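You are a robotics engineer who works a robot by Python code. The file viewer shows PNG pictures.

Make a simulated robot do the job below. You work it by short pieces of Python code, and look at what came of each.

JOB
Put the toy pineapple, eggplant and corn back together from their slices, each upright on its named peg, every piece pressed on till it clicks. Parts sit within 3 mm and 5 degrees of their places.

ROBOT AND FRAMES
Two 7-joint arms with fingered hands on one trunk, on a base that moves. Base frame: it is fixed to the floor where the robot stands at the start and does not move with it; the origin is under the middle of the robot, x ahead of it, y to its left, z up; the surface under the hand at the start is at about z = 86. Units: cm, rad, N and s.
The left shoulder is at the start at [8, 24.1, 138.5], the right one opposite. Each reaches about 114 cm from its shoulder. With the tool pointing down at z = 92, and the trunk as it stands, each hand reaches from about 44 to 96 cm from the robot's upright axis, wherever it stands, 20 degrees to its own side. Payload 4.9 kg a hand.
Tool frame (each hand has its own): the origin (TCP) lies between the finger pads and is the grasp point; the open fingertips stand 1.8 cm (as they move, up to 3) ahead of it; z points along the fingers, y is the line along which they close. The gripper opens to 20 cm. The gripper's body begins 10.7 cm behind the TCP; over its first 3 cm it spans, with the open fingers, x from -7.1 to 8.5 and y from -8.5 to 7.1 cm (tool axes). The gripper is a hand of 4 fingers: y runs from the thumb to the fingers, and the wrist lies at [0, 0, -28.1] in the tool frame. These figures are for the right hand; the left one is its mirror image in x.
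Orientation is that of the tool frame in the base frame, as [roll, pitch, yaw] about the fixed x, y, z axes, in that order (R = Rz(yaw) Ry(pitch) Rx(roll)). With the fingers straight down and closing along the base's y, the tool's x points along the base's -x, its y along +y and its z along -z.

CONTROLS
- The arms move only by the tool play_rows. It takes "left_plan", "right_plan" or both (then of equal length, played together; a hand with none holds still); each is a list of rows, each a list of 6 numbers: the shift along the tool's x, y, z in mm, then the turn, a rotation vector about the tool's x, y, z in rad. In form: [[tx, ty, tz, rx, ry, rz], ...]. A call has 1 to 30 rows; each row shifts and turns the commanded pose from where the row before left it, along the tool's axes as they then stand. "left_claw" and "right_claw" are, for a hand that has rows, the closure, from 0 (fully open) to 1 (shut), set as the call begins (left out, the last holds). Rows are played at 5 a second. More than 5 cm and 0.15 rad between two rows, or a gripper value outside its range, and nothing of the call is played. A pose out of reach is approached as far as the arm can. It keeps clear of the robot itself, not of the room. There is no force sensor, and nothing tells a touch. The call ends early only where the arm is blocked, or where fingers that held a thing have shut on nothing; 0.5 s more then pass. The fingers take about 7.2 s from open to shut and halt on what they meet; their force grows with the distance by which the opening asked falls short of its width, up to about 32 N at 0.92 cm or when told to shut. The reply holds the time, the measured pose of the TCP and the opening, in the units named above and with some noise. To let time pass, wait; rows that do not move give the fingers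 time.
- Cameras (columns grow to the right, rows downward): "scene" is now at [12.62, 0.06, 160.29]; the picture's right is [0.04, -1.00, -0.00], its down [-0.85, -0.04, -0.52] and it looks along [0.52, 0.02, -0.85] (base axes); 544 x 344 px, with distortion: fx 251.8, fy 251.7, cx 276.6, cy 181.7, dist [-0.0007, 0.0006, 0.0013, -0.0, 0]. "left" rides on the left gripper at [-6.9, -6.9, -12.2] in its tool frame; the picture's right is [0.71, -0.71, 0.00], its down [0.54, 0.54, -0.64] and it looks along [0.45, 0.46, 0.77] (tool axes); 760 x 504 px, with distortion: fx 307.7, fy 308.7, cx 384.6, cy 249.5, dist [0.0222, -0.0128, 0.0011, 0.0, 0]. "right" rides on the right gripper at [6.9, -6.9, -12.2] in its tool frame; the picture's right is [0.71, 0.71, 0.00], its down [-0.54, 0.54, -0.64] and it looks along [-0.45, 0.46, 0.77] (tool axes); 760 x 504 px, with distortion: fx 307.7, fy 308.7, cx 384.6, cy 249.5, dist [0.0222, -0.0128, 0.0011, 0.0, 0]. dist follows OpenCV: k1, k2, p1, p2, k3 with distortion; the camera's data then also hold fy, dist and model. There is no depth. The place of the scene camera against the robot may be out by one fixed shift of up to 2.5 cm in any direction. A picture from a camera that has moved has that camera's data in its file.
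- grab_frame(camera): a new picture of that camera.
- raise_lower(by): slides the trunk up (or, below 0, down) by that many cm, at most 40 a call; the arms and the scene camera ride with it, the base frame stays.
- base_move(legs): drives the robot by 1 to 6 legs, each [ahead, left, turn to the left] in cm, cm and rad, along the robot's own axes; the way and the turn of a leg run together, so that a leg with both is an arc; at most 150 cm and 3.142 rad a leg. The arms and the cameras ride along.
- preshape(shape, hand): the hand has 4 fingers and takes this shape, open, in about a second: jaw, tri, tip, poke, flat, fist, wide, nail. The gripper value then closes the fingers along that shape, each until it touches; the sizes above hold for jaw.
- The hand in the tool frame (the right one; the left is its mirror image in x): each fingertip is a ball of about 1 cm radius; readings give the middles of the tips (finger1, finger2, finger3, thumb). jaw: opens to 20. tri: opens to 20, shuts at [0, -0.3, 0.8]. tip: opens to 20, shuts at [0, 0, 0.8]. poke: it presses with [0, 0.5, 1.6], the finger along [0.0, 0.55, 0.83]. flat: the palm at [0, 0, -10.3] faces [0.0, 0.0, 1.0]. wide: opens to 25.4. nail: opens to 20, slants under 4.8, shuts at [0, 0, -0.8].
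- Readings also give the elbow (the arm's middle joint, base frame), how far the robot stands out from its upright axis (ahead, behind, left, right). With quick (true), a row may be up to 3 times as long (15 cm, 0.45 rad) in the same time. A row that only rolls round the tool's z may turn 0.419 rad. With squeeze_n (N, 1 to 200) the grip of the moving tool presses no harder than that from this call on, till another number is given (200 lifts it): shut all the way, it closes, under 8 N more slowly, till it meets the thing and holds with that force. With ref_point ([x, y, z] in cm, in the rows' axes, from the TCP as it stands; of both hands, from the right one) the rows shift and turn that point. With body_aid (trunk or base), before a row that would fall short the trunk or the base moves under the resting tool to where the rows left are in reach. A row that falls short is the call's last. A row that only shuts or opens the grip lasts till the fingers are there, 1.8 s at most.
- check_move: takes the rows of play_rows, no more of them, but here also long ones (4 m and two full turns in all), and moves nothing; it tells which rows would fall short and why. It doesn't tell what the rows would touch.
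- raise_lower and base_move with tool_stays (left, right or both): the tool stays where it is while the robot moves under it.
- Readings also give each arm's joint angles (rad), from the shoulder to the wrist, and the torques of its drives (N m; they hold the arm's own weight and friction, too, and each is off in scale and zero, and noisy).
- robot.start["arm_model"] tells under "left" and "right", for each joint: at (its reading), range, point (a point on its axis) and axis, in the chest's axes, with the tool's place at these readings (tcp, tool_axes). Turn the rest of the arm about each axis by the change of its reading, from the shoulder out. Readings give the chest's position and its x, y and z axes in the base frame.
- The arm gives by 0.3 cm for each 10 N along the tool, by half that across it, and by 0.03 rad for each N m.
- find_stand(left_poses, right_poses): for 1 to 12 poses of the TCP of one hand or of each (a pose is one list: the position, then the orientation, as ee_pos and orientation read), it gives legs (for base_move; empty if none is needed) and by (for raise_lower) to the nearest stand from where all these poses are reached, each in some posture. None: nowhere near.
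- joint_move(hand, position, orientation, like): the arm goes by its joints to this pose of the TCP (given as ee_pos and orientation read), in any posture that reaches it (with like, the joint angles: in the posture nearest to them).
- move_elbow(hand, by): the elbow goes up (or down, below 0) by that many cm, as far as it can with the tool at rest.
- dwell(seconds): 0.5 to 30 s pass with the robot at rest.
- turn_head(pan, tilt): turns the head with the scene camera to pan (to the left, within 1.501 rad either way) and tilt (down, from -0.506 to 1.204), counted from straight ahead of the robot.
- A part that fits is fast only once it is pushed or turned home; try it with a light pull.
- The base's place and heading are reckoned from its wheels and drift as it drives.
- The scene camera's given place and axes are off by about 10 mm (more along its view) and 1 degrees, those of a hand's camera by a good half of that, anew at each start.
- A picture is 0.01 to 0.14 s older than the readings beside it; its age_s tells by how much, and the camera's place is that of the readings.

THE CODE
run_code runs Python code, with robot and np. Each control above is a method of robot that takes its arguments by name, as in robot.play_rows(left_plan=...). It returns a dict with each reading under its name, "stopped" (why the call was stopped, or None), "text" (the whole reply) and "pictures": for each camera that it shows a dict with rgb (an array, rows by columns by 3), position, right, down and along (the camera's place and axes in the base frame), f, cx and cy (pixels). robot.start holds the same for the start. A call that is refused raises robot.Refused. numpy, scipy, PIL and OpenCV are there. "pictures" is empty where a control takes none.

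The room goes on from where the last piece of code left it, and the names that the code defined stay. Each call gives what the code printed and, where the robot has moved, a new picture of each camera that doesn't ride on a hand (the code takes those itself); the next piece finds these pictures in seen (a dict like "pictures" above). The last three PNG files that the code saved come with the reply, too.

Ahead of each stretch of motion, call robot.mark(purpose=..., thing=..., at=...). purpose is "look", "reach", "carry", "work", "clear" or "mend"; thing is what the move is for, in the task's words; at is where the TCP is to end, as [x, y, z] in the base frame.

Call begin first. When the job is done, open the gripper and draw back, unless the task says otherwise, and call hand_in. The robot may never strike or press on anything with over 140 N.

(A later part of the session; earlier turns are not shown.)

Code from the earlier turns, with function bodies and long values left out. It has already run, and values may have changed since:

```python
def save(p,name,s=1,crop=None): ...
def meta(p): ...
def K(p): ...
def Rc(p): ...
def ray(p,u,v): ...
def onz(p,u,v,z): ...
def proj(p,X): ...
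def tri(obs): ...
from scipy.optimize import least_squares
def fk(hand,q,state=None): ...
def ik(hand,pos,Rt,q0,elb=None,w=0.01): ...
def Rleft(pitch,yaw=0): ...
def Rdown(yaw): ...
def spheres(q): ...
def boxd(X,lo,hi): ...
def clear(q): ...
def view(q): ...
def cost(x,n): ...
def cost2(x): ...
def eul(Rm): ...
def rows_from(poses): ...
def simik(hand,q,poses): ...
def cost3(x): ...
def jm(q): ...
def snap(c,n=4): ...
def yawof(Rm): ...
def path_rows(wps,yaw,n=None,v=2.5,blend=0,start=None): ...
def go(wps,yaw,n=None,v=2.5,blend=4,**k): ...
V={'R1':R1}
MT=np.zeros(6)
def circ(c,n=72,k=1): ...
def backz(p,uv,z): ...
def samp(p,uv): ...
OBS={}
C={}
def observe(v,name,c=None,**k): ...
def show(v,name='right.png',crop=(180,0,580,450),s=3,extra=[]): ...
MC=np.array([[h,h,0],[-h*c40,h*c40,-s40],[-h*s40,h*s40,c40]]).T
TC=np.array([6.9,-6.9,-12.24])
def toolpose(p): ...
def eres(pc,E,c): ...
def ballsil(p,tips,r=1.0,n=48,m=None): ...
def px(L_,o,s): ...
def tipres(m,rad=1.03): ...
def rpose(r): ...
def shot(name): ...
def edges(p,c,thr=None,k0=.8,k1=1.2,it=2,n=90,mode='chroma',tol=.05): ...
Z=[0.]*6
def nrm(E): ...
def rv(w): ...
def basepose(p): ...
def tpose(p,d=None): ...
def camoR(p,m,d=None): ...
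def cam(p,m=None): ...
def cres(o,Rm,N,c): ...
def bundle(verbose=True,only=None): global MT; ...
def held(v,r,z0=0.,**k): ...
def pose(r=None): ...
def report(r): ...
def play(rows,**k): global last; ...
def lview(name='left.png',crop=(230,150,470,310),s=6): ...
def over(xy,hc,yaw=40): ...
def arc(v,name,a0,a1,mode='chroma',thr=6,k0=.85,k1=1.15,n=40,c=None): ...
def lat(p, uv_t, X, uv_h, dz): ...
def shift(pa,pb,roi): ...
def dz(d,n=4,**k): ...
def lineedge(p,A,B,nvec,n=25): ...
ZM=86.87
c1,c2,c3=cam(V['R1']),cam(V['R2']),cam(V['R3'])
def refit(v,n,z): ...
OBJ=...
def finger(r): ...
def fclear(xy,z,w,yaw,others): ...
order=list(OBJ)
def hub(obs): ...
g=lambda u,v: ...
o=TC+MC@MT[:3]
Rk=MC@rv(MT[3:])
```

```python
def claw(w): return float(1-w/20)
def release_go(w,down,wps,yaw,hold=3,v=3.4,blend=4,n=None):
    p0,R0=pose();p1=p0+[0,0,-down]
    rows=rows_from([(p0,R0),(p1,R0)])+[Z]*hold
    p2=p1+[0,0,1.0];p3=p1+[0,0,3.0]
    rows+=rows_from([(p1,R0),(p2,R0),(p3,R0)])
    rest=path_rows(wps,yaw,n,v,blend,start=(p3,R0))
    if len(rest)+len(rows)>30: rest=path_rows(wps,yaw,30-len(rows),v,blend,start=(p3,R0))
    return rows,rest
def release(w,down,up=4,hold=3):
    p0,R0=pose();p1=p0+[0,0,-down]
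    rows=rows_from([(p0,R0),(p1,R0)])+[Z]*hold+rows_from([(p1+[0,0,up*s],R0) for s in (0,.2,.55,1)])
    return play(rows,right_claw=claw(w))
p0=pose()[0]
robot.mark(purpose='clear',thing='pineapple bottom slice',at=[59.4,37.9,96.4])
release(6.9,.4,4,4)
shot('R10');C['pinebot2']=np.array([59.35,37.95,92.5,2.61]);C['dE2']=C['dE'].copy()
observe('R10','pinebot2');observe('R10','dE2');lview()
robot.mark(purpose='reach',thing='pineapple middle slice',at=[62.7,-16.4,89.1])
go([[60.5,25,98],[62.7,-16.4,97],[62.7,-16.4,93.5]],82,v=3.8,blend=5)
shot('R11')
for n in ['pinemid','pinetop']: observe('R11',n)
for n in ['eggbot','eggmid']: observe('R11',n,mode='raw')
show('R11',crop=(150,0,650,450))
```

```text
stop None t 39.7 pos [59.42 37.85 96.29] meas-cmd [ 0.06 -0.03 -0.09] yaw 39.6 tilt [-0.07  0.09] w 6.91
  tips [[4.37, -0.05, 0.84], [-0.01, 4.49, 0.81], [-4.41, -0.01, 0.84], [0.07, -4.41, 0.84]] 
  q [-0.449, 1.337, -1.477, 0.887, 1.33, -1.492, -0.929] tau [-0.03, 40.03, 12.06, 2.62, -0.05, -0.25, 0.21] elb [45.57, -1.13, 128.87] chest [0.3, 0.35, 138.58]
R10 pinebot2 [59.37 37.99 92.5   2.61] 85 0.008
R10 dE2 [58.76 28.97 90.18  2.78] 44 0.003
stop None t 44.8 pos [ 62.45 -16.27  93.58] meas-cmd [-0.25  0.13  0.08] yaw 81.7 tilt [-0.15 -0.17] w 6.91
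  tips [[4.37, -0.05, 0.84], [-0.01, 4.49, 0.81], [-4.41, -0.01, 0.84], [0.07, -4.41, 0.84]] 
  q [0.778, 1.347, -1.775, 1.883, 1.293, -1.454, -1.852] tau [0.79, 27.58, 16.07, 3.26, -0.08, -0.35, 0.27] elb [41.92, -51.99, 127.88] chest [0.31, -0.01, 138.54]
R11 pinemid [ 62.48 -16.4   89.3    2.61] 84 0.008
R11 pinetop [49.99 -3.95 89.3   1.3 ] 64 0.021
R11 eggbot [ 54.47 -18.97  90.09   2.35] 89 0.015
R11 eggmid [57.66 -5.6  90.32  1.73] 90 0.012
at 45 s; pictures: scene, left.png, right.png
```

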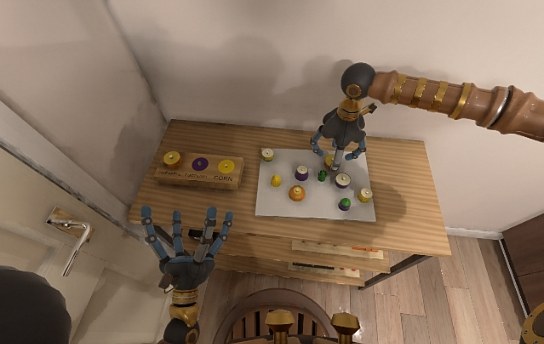

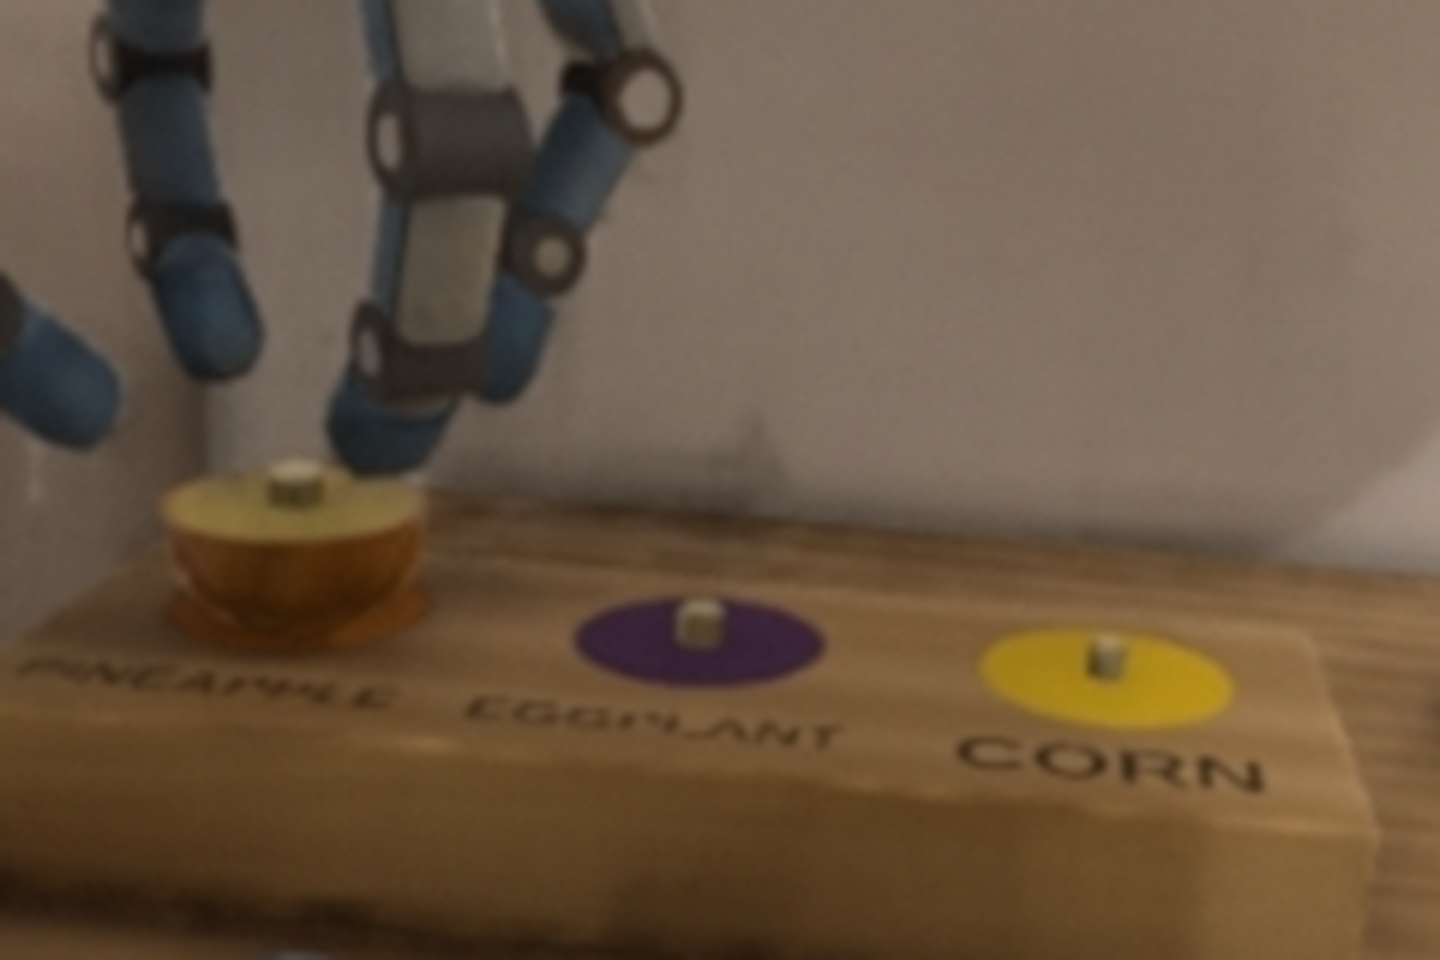

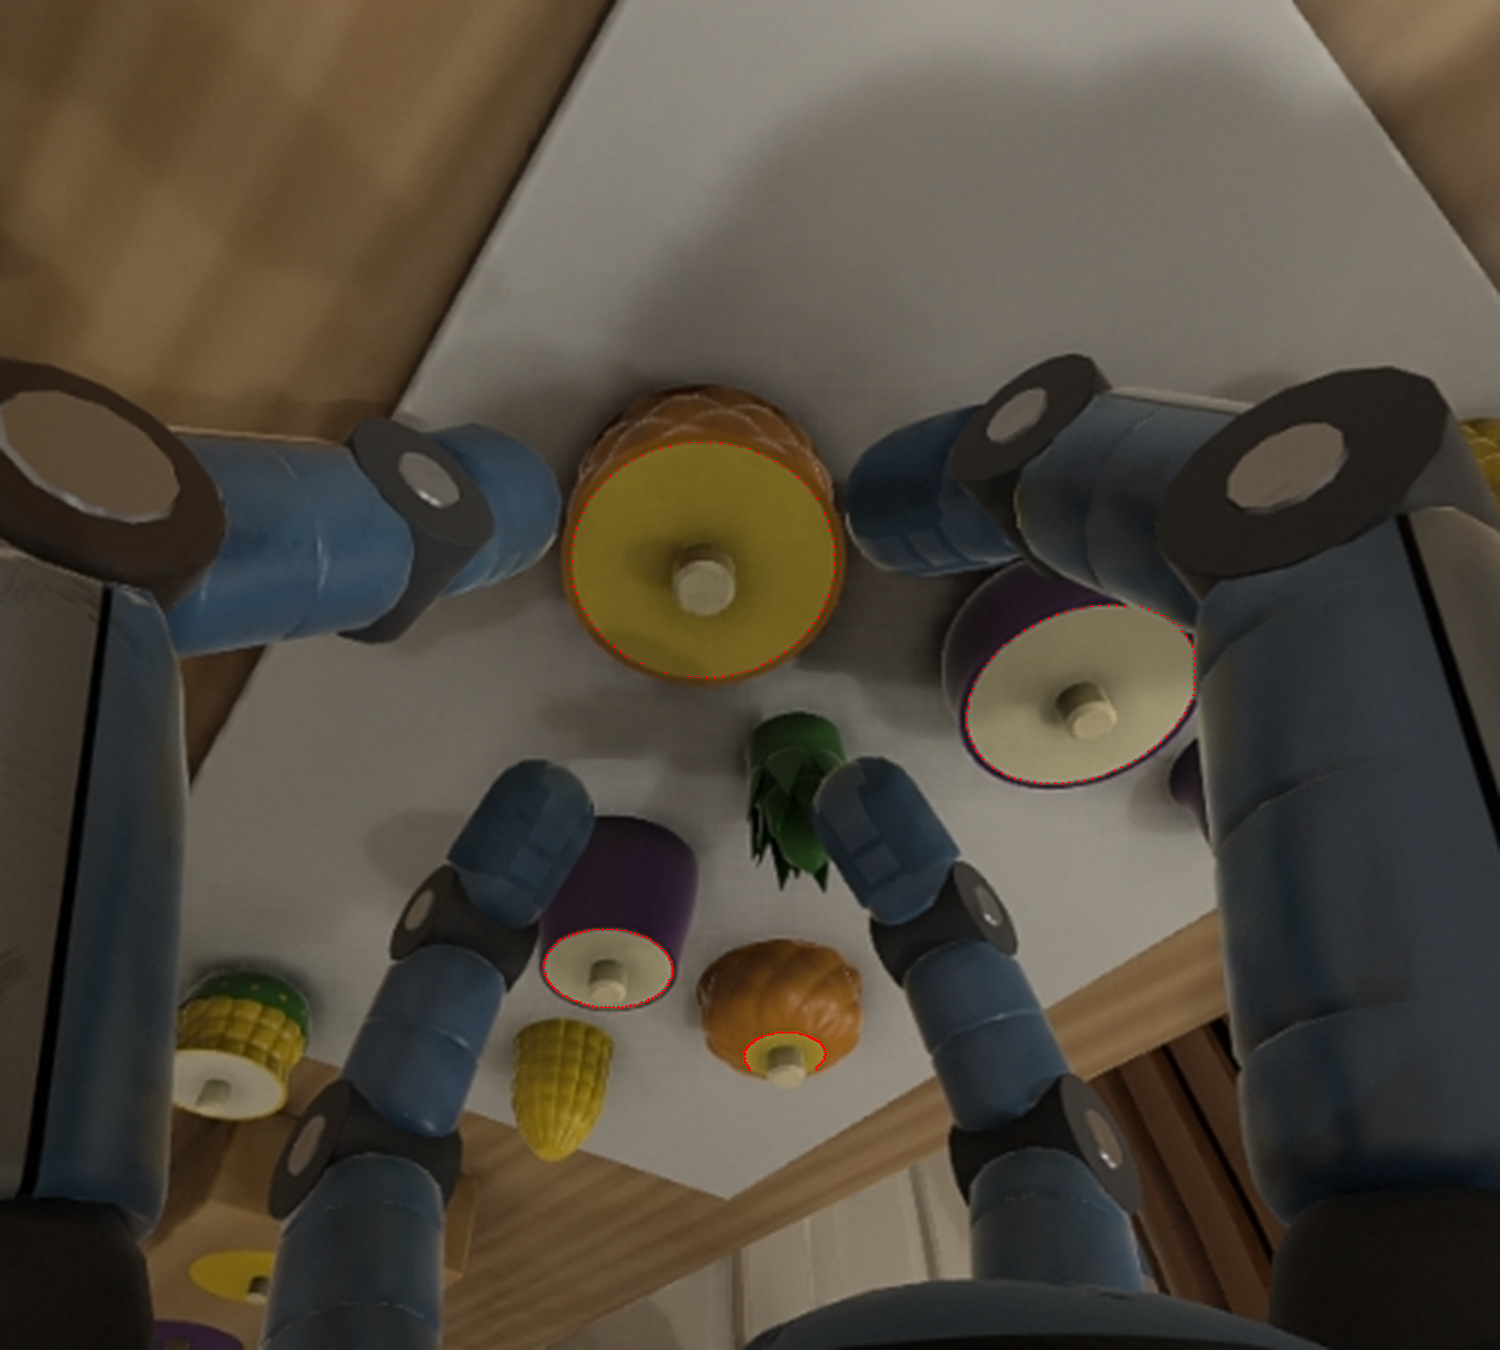

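```python
def rel(v,c): return np.array(c[:3])-tpose(V[v])[0]
d=rel('R11',observe('R11','pinemid'));print(d)
xy=pose()[0][:2]+d[:2]
go([[*xy,92],[*xy,89.05]],82,n=6,blend=.5)
shot('R12');c=observe('R12','pinemid');print(rel('R12',c));observe('R12','eggbot',mode='raw');show('R12','a.png',crop=(200,80,600,400))
assert np.linalg.norm(rel('R12',c)[:2])<.35
play([Z]*4,right_claw=1.0,squeeze_n=20)
shot('G2');hc,ax=held('G2',2.61);show('G2',crop=(200,80,600,400))
```

```text
R11 pinemid [ 62.48 -16.4   89.3    2.61] 84 0.008
[ 0.03 -0.13 -4.28]
stop None t 46.3 pos [ 62.78 -16.5   89.03] meas-cmd [ 0.05  0.03 -0.02] yaw 81.7 tilt [-0.16 -0.13] w 6.91
  tips [[4.37, -0.05, 0.84], [-0.01, 4.49, 0.81], [-4.41, -0.01, 0.84], [0.07, -4.41, 0.84]] 
  q [0.775, 1.295, -1.824, 1.831, 1.234, -1.41, -1.878] tau [0.35, 27.8, 14.98, 3.75, -0.07, -0.22, 0.23] elb [41.54, -51.1, 125.37] chest [0.31, -0.01, 138.54]
R12 pinemid [ 62.57 -16.36  89.3    2.61] 90 0.011
[-0.21  0.14  0.27]
R12 eggbot [ 54.57 -18.94  90.09   2.35] 57 0.01
stop None t 48.1 pos [ 62.75 -16.49  89.05] meas-cmd [0.02 0.04 0.  ] yaw 81.7 tilt [-0.08 -0.14] w 5.09
  tips [[3.42, -0.01, 0.71], [-0.01, 3.55, 0.9], [-3.42, -0.02, 0.76], [0.03, -3.39, 0.63]] 
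  q [0.775, 1.295, -1.824, 1.831, 1.232, -1.41, -1.876] tau [-0.39, 27.25, 15.39, 2.9, -0.08, -0.26, 0.08] elb [41.54, -51.1, 125.37] chest [0.31, -0.01, 138.54]
held G2 centre(tool) [-0.09  0.13 -0.35] axis(tool,deg) [-0.11 -0.1 ] | world [ 62.63 -16.38  89.41] [ 0.04 -0.05] 90 0.11
at 48 s; pictures: scene, a.png, right.png
```

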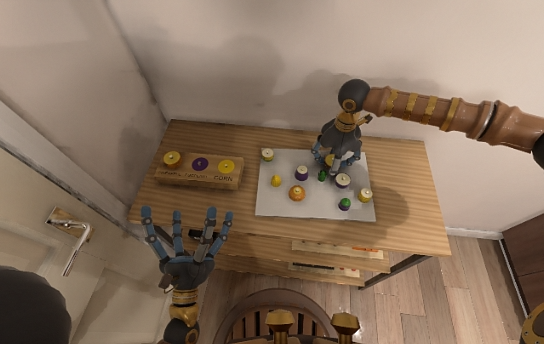

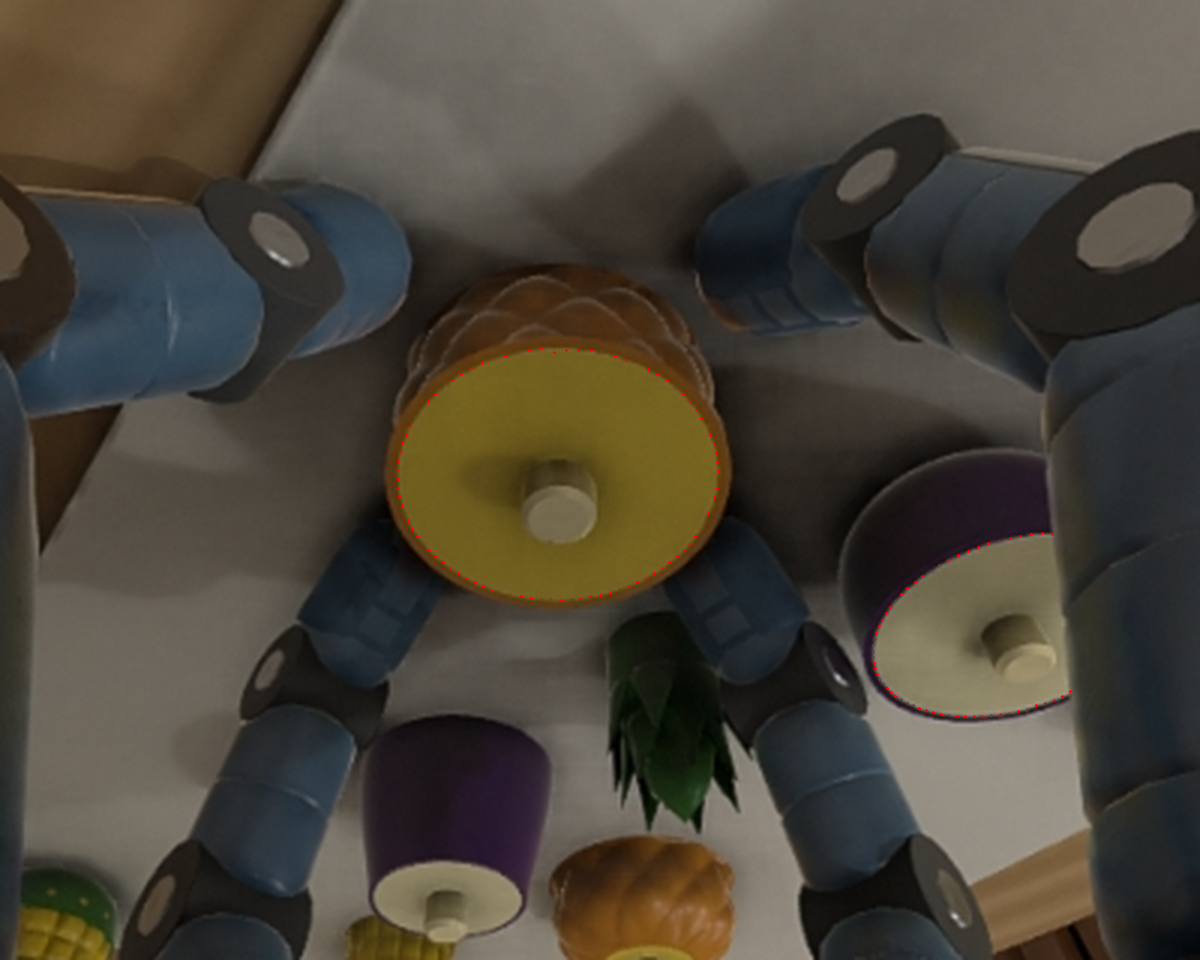

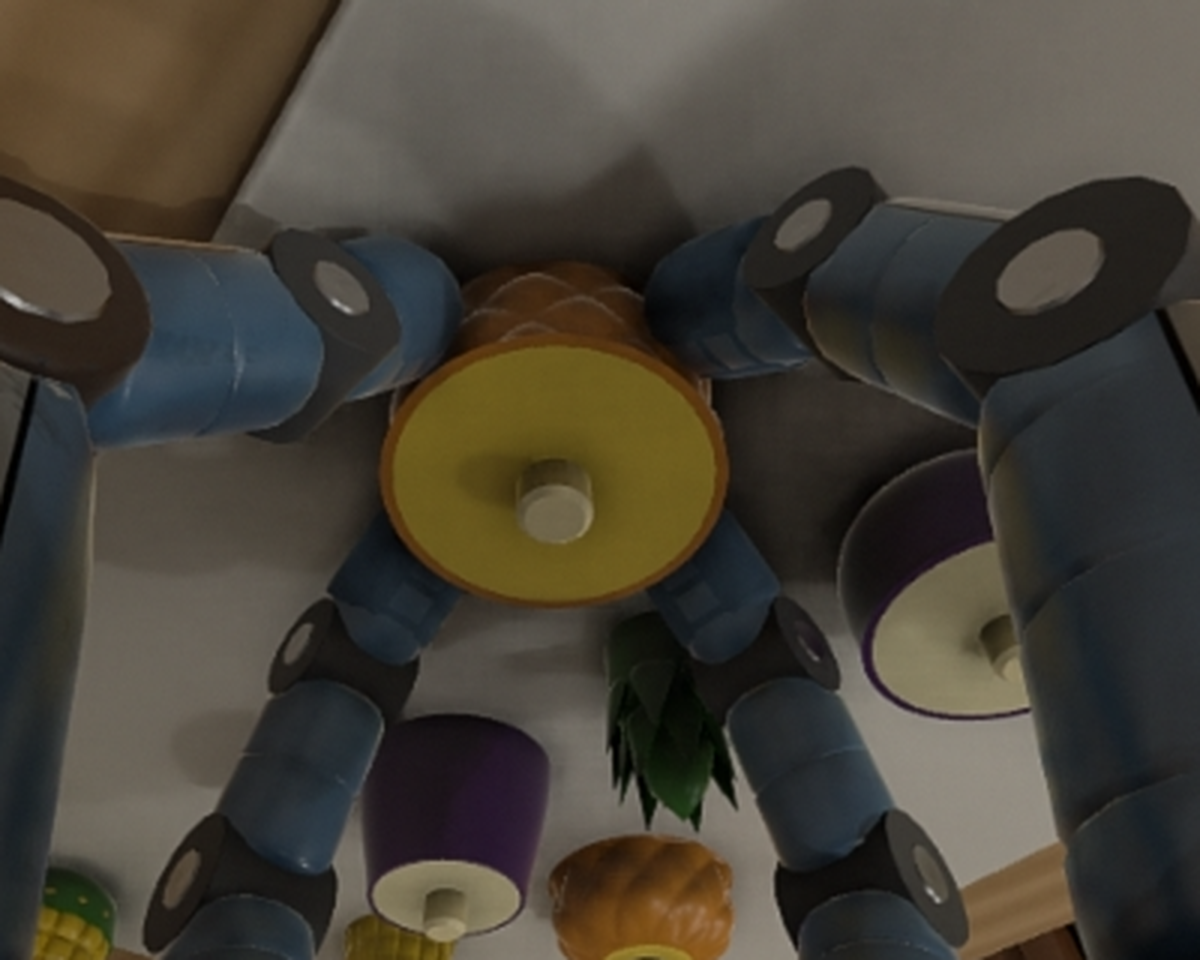

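```python
def travel(wps,yaw,v=3.6,blend=4,tail=(.8,.5,.25),**k):
    end=np.array(wps[-1],float);w2=[np.array(w,float) for w in wps];w2[-1]=end+[0,0,sum(tail)]
    rows=path_rows(w2,yaw,None,v,blend)
    if len(rows)>30-len(tail): rows=path_rows(w2,yaw,30-len(tail),v,blend)
    R1_=Rdown(np.radians(yaw)) if np.isscalar(yaw) else yaw
    zs=np.r_[0,np.cumsum(tail)];rows+=rows_from([(w2[-1]-[0,0,s],R1_) for s in zs])
    return play(rows,**k)
xy=over(C['dP'],hc)
robot.mark(purpose='carry',thing='pineapple middle slice',at=[59.4,37.9,94.6])
p0=pose()[0]
travel([[p0[0],p0[1],98.5],[*xy,100],[*xy,95.9]],40)
shot('R13');hc,ax=held('R13',2.61);observe('R13','dE2')
show('R13',crop=(230,0,540,330),extra=[circ([59.38,38,92.52,2.61])]);lview()
```

```text
stop None t 54.5 pos [59.39 37.83 95.89] meas-cmd [-0.05 -0.   -0.01] yaw 40.1 tilt [0.19 0.16] w 5.07
  tips [[3.42, -0.01, 0.71], [0.0, 3.44, 0.8], [-3.42, -0.02, 0.76], [0.03, -3.39, 0.63]] 
  q [-0.445, 1.342, -1.494, 0.892, 1.34, -1.48, -0.932] tau [-0.04, 39.63, 12.6, 1.57, -0.06, -0.3, 0.08] elb [45.38, -1.68, 128.5] chest [0.27, 0.33, 138.49]
held R13 centre(tool) [-0.1   0.13 -0.35] axis(tool,deg) [-0.05 -0.06] | world [59.38 37.98 96.25] [0.26 0.14] 90 0.11
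R13 dE2 [58.71 28.99 90.18  2.78] 44 0.004
at 55 s; pictures: scene, right.png, left.png
```

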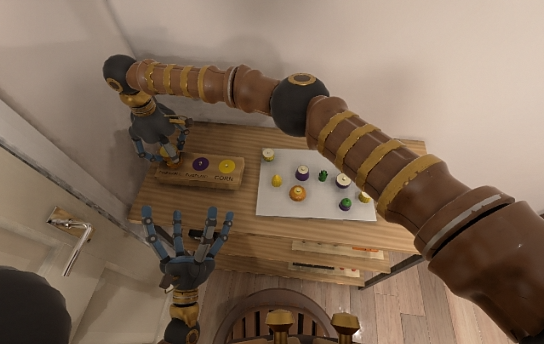

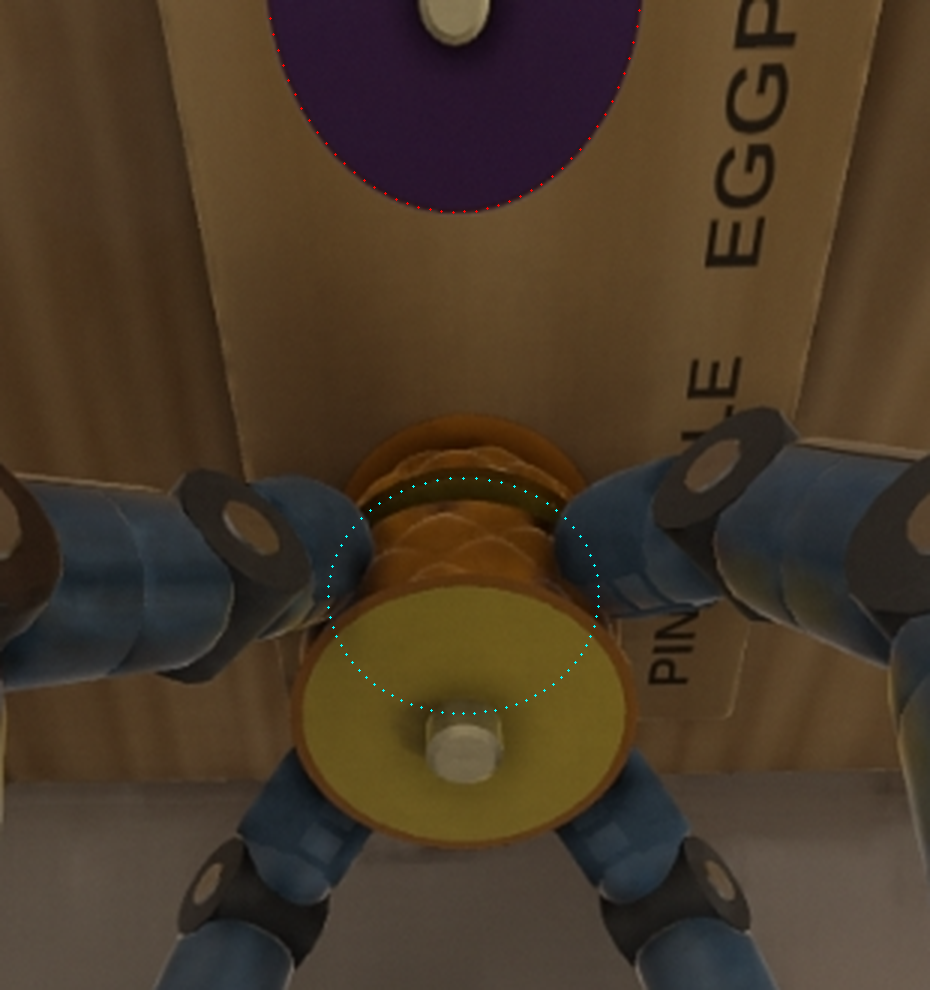

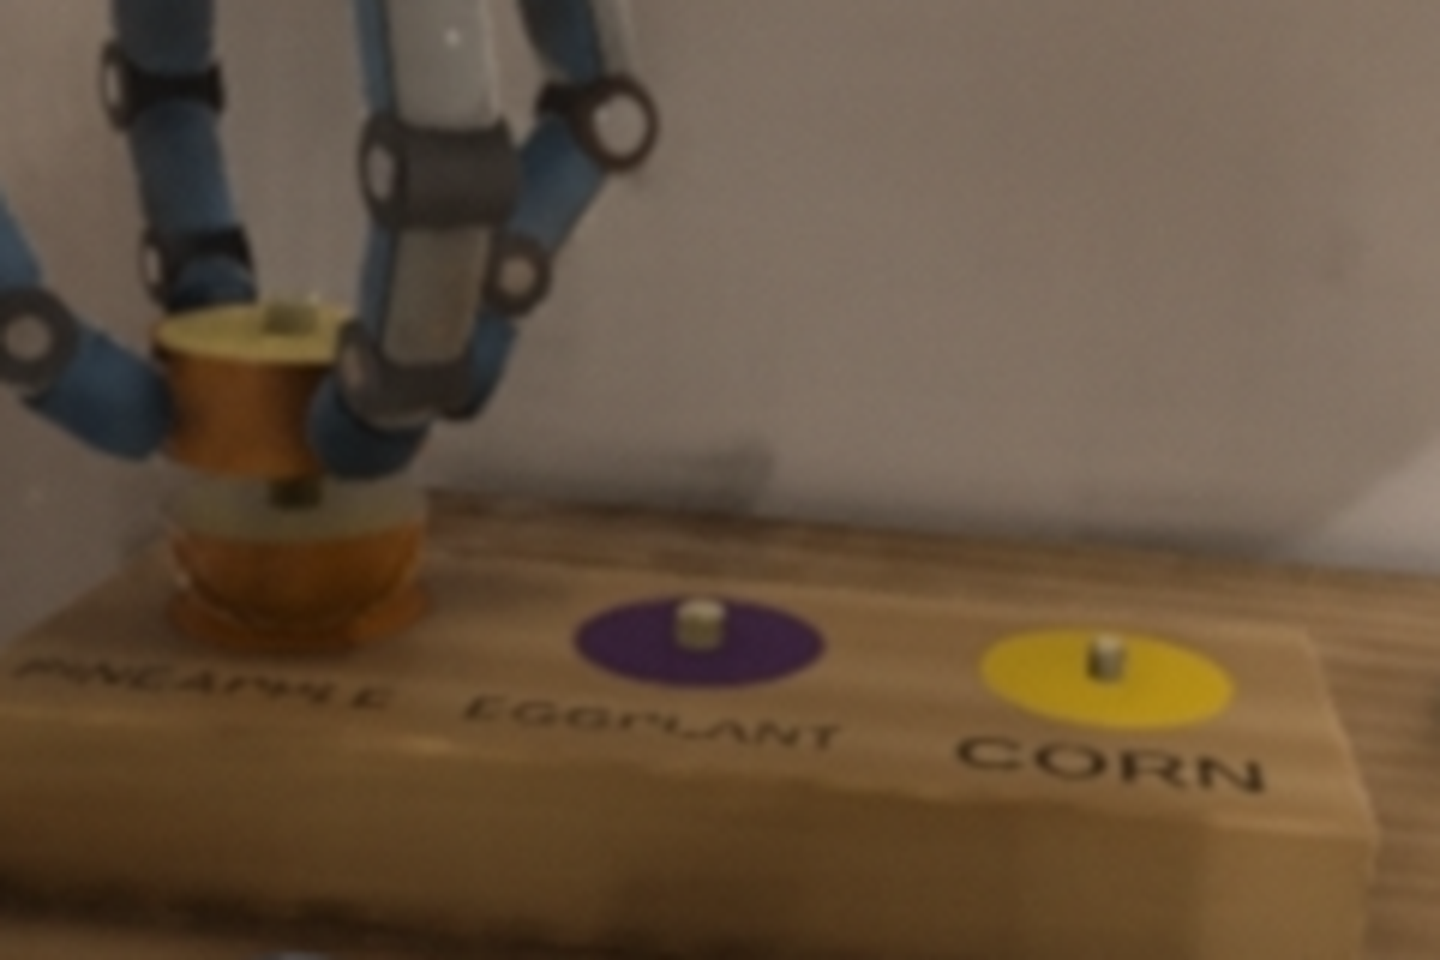

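```python
def press(dxy,zseat,depth=.7,**k):
    p0,R0=pose();xy=p0[:2]+np.array(dxy);zs=np.linspace(p0[2]-.3,zseat-depth,int(np.ceil((p0[2]-.3-zseat+depth)/.22))+1)
    return play(rows_from([(p0,R0)]+[(np.r_[xy,z],R0) for z in zs]),**k)
robot.mark(purpose='work',thing='press pineapple middle slice on',at=[59.4,37.9,94.6])
press([-.06,.02],94.6)
shot('R14');hc,ax=held('R14',2.61);observe('R14','dE2')
show('R14',crop=(230,0,540,330));Lb=lview()
```

```text
stop None t 56.6 pos [59.34 37.81 94.57] meas-cmd [-0.04 -0.04  0.67] yaw 40.1 tilt [0.12 0.08] w 5.12
  tips [[3.31, -0.07, 0.69], [-0.02, 3.35, 0.69], [-3.37, 0.02, 0.7], [0.03, -3.39, 0.63]] 
  q [-0.461, 1.323, -1.492, 0.857, 1.33, -1.464, -0.949] tau [0.54, 34.37, 9.35, 1.46, -0.42, 1.32, 0.09] elb [45.16, -1.06, 127.89] chest [0.23, 0.21, 138.44]
held R14 centre(tool) [-0.08  0.12 -0.42] axis(tool,deg) [ 0.27 -0.16] | world [59.32 37.96 94.99] [ 0.02 -0.22] 90 0.13
R14 dE2 [58.72 28.94 90.18  2.8 ] 44 0.003
at 57 s; pictures: scene, right.png, left.png
```

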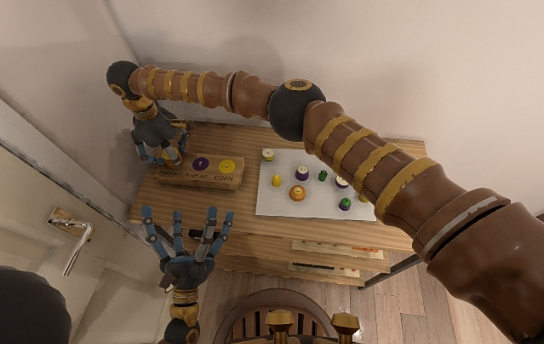

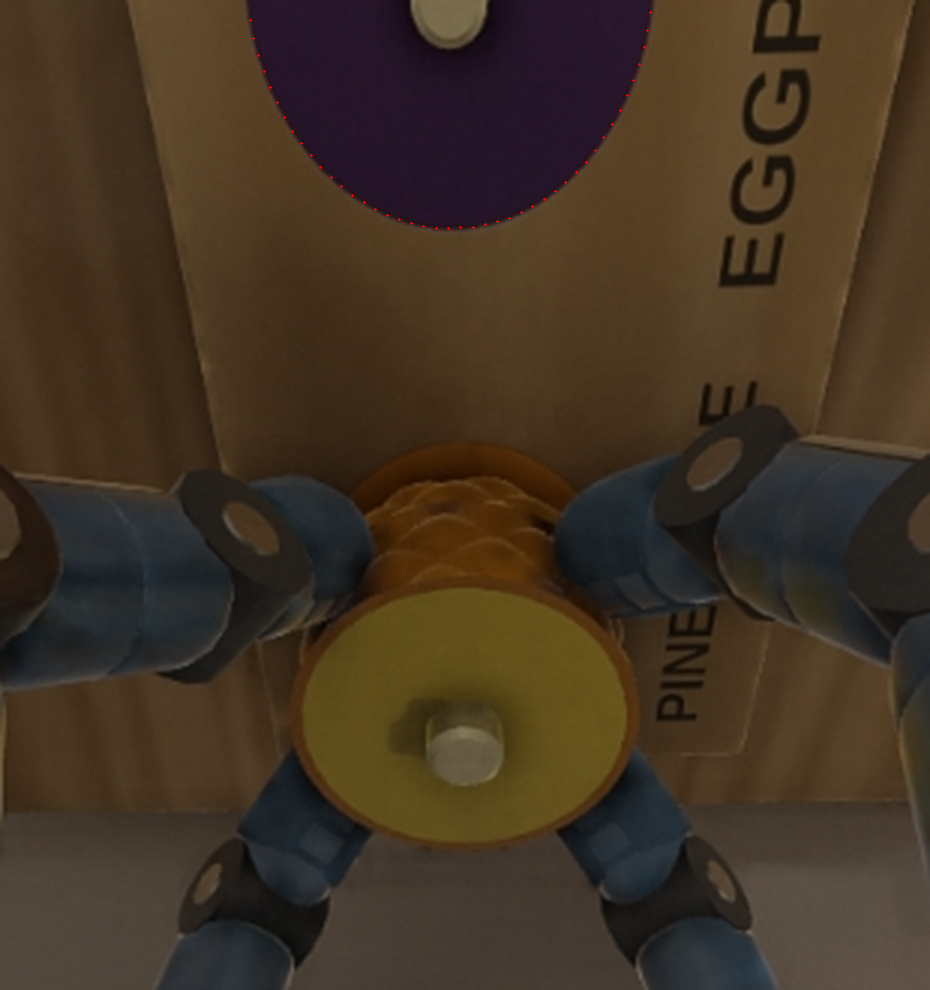

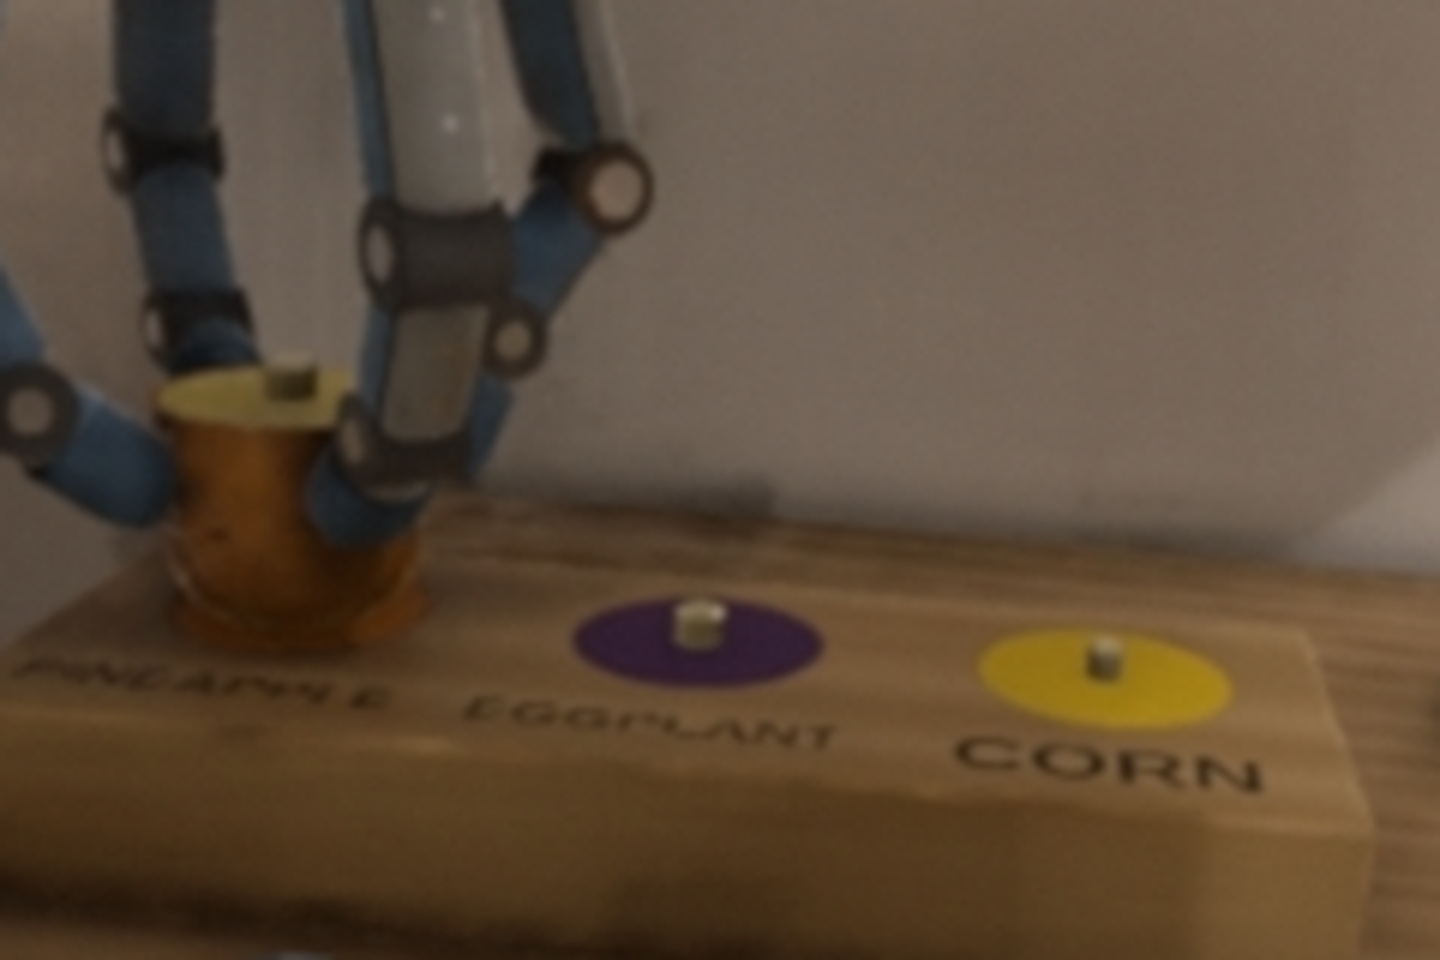

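```python
robot.mark(purpose='work',thing='light pull on pineapple middle slice',at=[59.4,37.9,95.0])
dz(1.1,4)
shot('R15');held('R15',2.61)
Lc=lview()
for n,roi in dict(piece=(256,214,284,226),lower=(256,243,300,260),textP=(232,258,300,272),dE=(322,245,372,268),dC=(390,252,440,275),cornbot=(480,243,518,280)).items(): print(n,shift(Lb,Lc,roi))
a,b='R14','R15';print('piece',shift(V[a],V[b],(350,266,420,286)),'PINE',shift(V[a],V[b],(445,208,468,245)),'disc',shift(V[a],V[b],(360,140,410,170)),'table edge',shift(V[a],V[b],(495,260,535,280)))
```

```text
stop None t 57.8 pos [59.48 37.75 94.77] meas-cmd [ 0.1  -0.1  -0.23] yaw 40.0 tilt [ 0.06 -0.02] w 5.11
  tips [[3.38, -0.04, 0.75], [-0.02, 3.35, 0.69], [-3.43, -0.03, 0.78], [0.03, -3.39, 0.63]] 
  q [-0.456, 1.326, -1.487, 0.869, 1.328, -1.475, -0.944] tau [-0.1, 46.19, 13.78, 3.26, 0.02, 0.18, 0.1] elb [45.11, -1.13, 127.86] chest [0.3, 0.28, 138.48]
held R15 centre(tool) [-0.08  0.11 -0.35] axis(tool,deg) [-0.25  0.17] | world [59.47 37.88 95.11] [0.15 0.27] 90 0.11
piece [ 1.24 -2.11]
lower [ 0.75 -1.77]
textP [ 0.42 -2.45]
dE [ 0.36 -1.27]
dC [ 0.23 -0.44]
cornbot [0.5  0.05]
piece [-0.52 -0.69] PINE [-0.93  0.5 ] disc [-0.41 -0.11] table edge [-0.28 -1.49]
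at 58 s; pictures: scene, left.png
```

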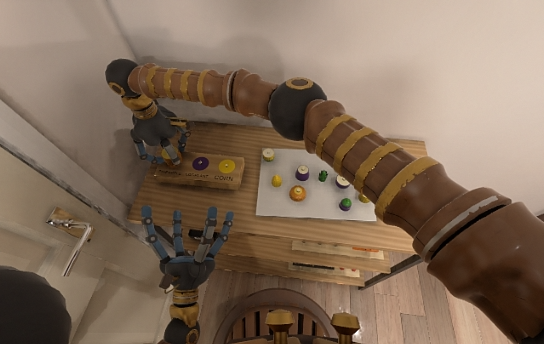

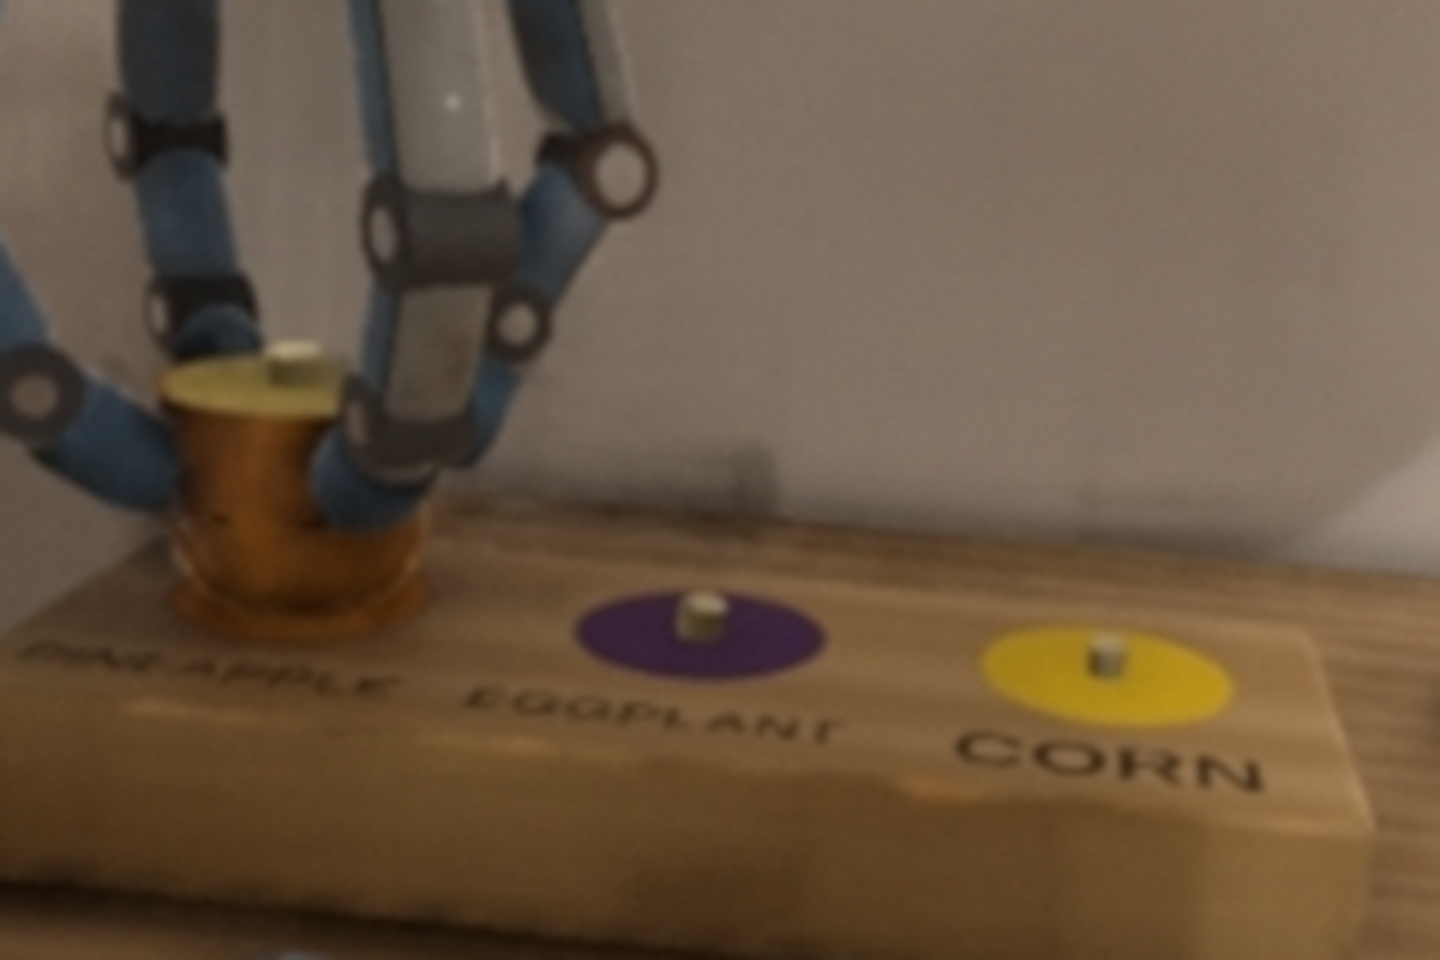

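```python
def leave(w,wps,yaw,down=.45,hold=3,up=3.5,v=3.8,tail=(.8,.4),blend=4):
    if down: dz(-down,2)
    p0,R0=pose()
    rows=[Z]*hold+rows_from([(p0+[0,0,up*s],R0) for s in (0,.15,.5,1)])
    w2=[np.array(x,float) for x in wps];w2[-1]=w2[-1]+[0,0,sum(tail)];stt=(p0+[0,0,up],R0)
    rest=path_rows(w2,yaw,None,v,blend,start=stt);nmax=30-len(rows)-len(tail)
    if len(rest)>nmax: rest=path_rows(w2,yaw,nmax,v,blend,start=stt)
    R1_=Rdown(np.radians(yaw))
    rows+=rest+rows_from([(w2[-1]-[0,0,s],R1_) for s in np.r_[0,np.cumsum(tail)]])
    return play(rows,right_claw=claw(w))
robot.mark(purpose='clear',thing='pineapple middle slice',at=[59.4,37.9,94.55])
dz(-.45,2)
robot.mark(purpose='reach',thing='pineapple top slice',at=[50.25,-4.0,88.85])
leave(6.8,[[58.5,32,101],[50.2,-4.0,97.5],[50.2,-4.0,93]],25,down=0)
shot('R16');c=observe('R16','pinetop');print(rel('R16',c));observe('R16','eggmid',mode='raw')
show('R16',crop=(150,0,650,450));lview()
```

```text
stop None t 58.4 pos [59.3  37.87 94.59] meas-cmd [-0.07  0.02  0.04] yaw 40.1 tilt [ 0.15 -0.03] w 5.11
  tips [[3.38, -0.04, 0.75], [-0.02, 3.35, 0.69], [-3.43, -0.03, 0.78], [0.03, -3.39, 0.63]] 
  q [-0.457, 1.323, -1.487, 0.866, 1.325, -1.47, -0.946] tau [0.54, 43.53, 12.98, 3.01, 0.01, -0.44, 0.05] elb [45.09, -1.19, 128.17] chest [0.26, 0.3, 138.5]
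stop None t 64.9 pos [50.12 -4.03 93.07] meas-cmd [-0.08 -0.03  0.07] yaw 25.0 tilt [ 0.23 -0.34] w 6.75
  tips [[4.29, -0.03, 0.74], [0.05, 4.39, 0.79], [-4.37, -0.03, 0.79], [-0.04, -4.28, 0.87]] 
  q [0.618, 1.234, -1.785, 2.117, 1.166, -1.574, -0.471] tau [-0.77, 24.47, 14.21, 5.02, 0.0, -0.28, 0.17] elb [44.46, -45.2, 123.02] chest [0.29, 0.12, 138.5]
R16 pinetop [50.32 -3.95 89.3   1.31] 77 0.008
[ 0.2   0.07 -3.77]
R16 eggmid [57.97 -5.57 90.32  1.73] 55 0.011
at 65 s; pictures: scene, right.png, left.png
```

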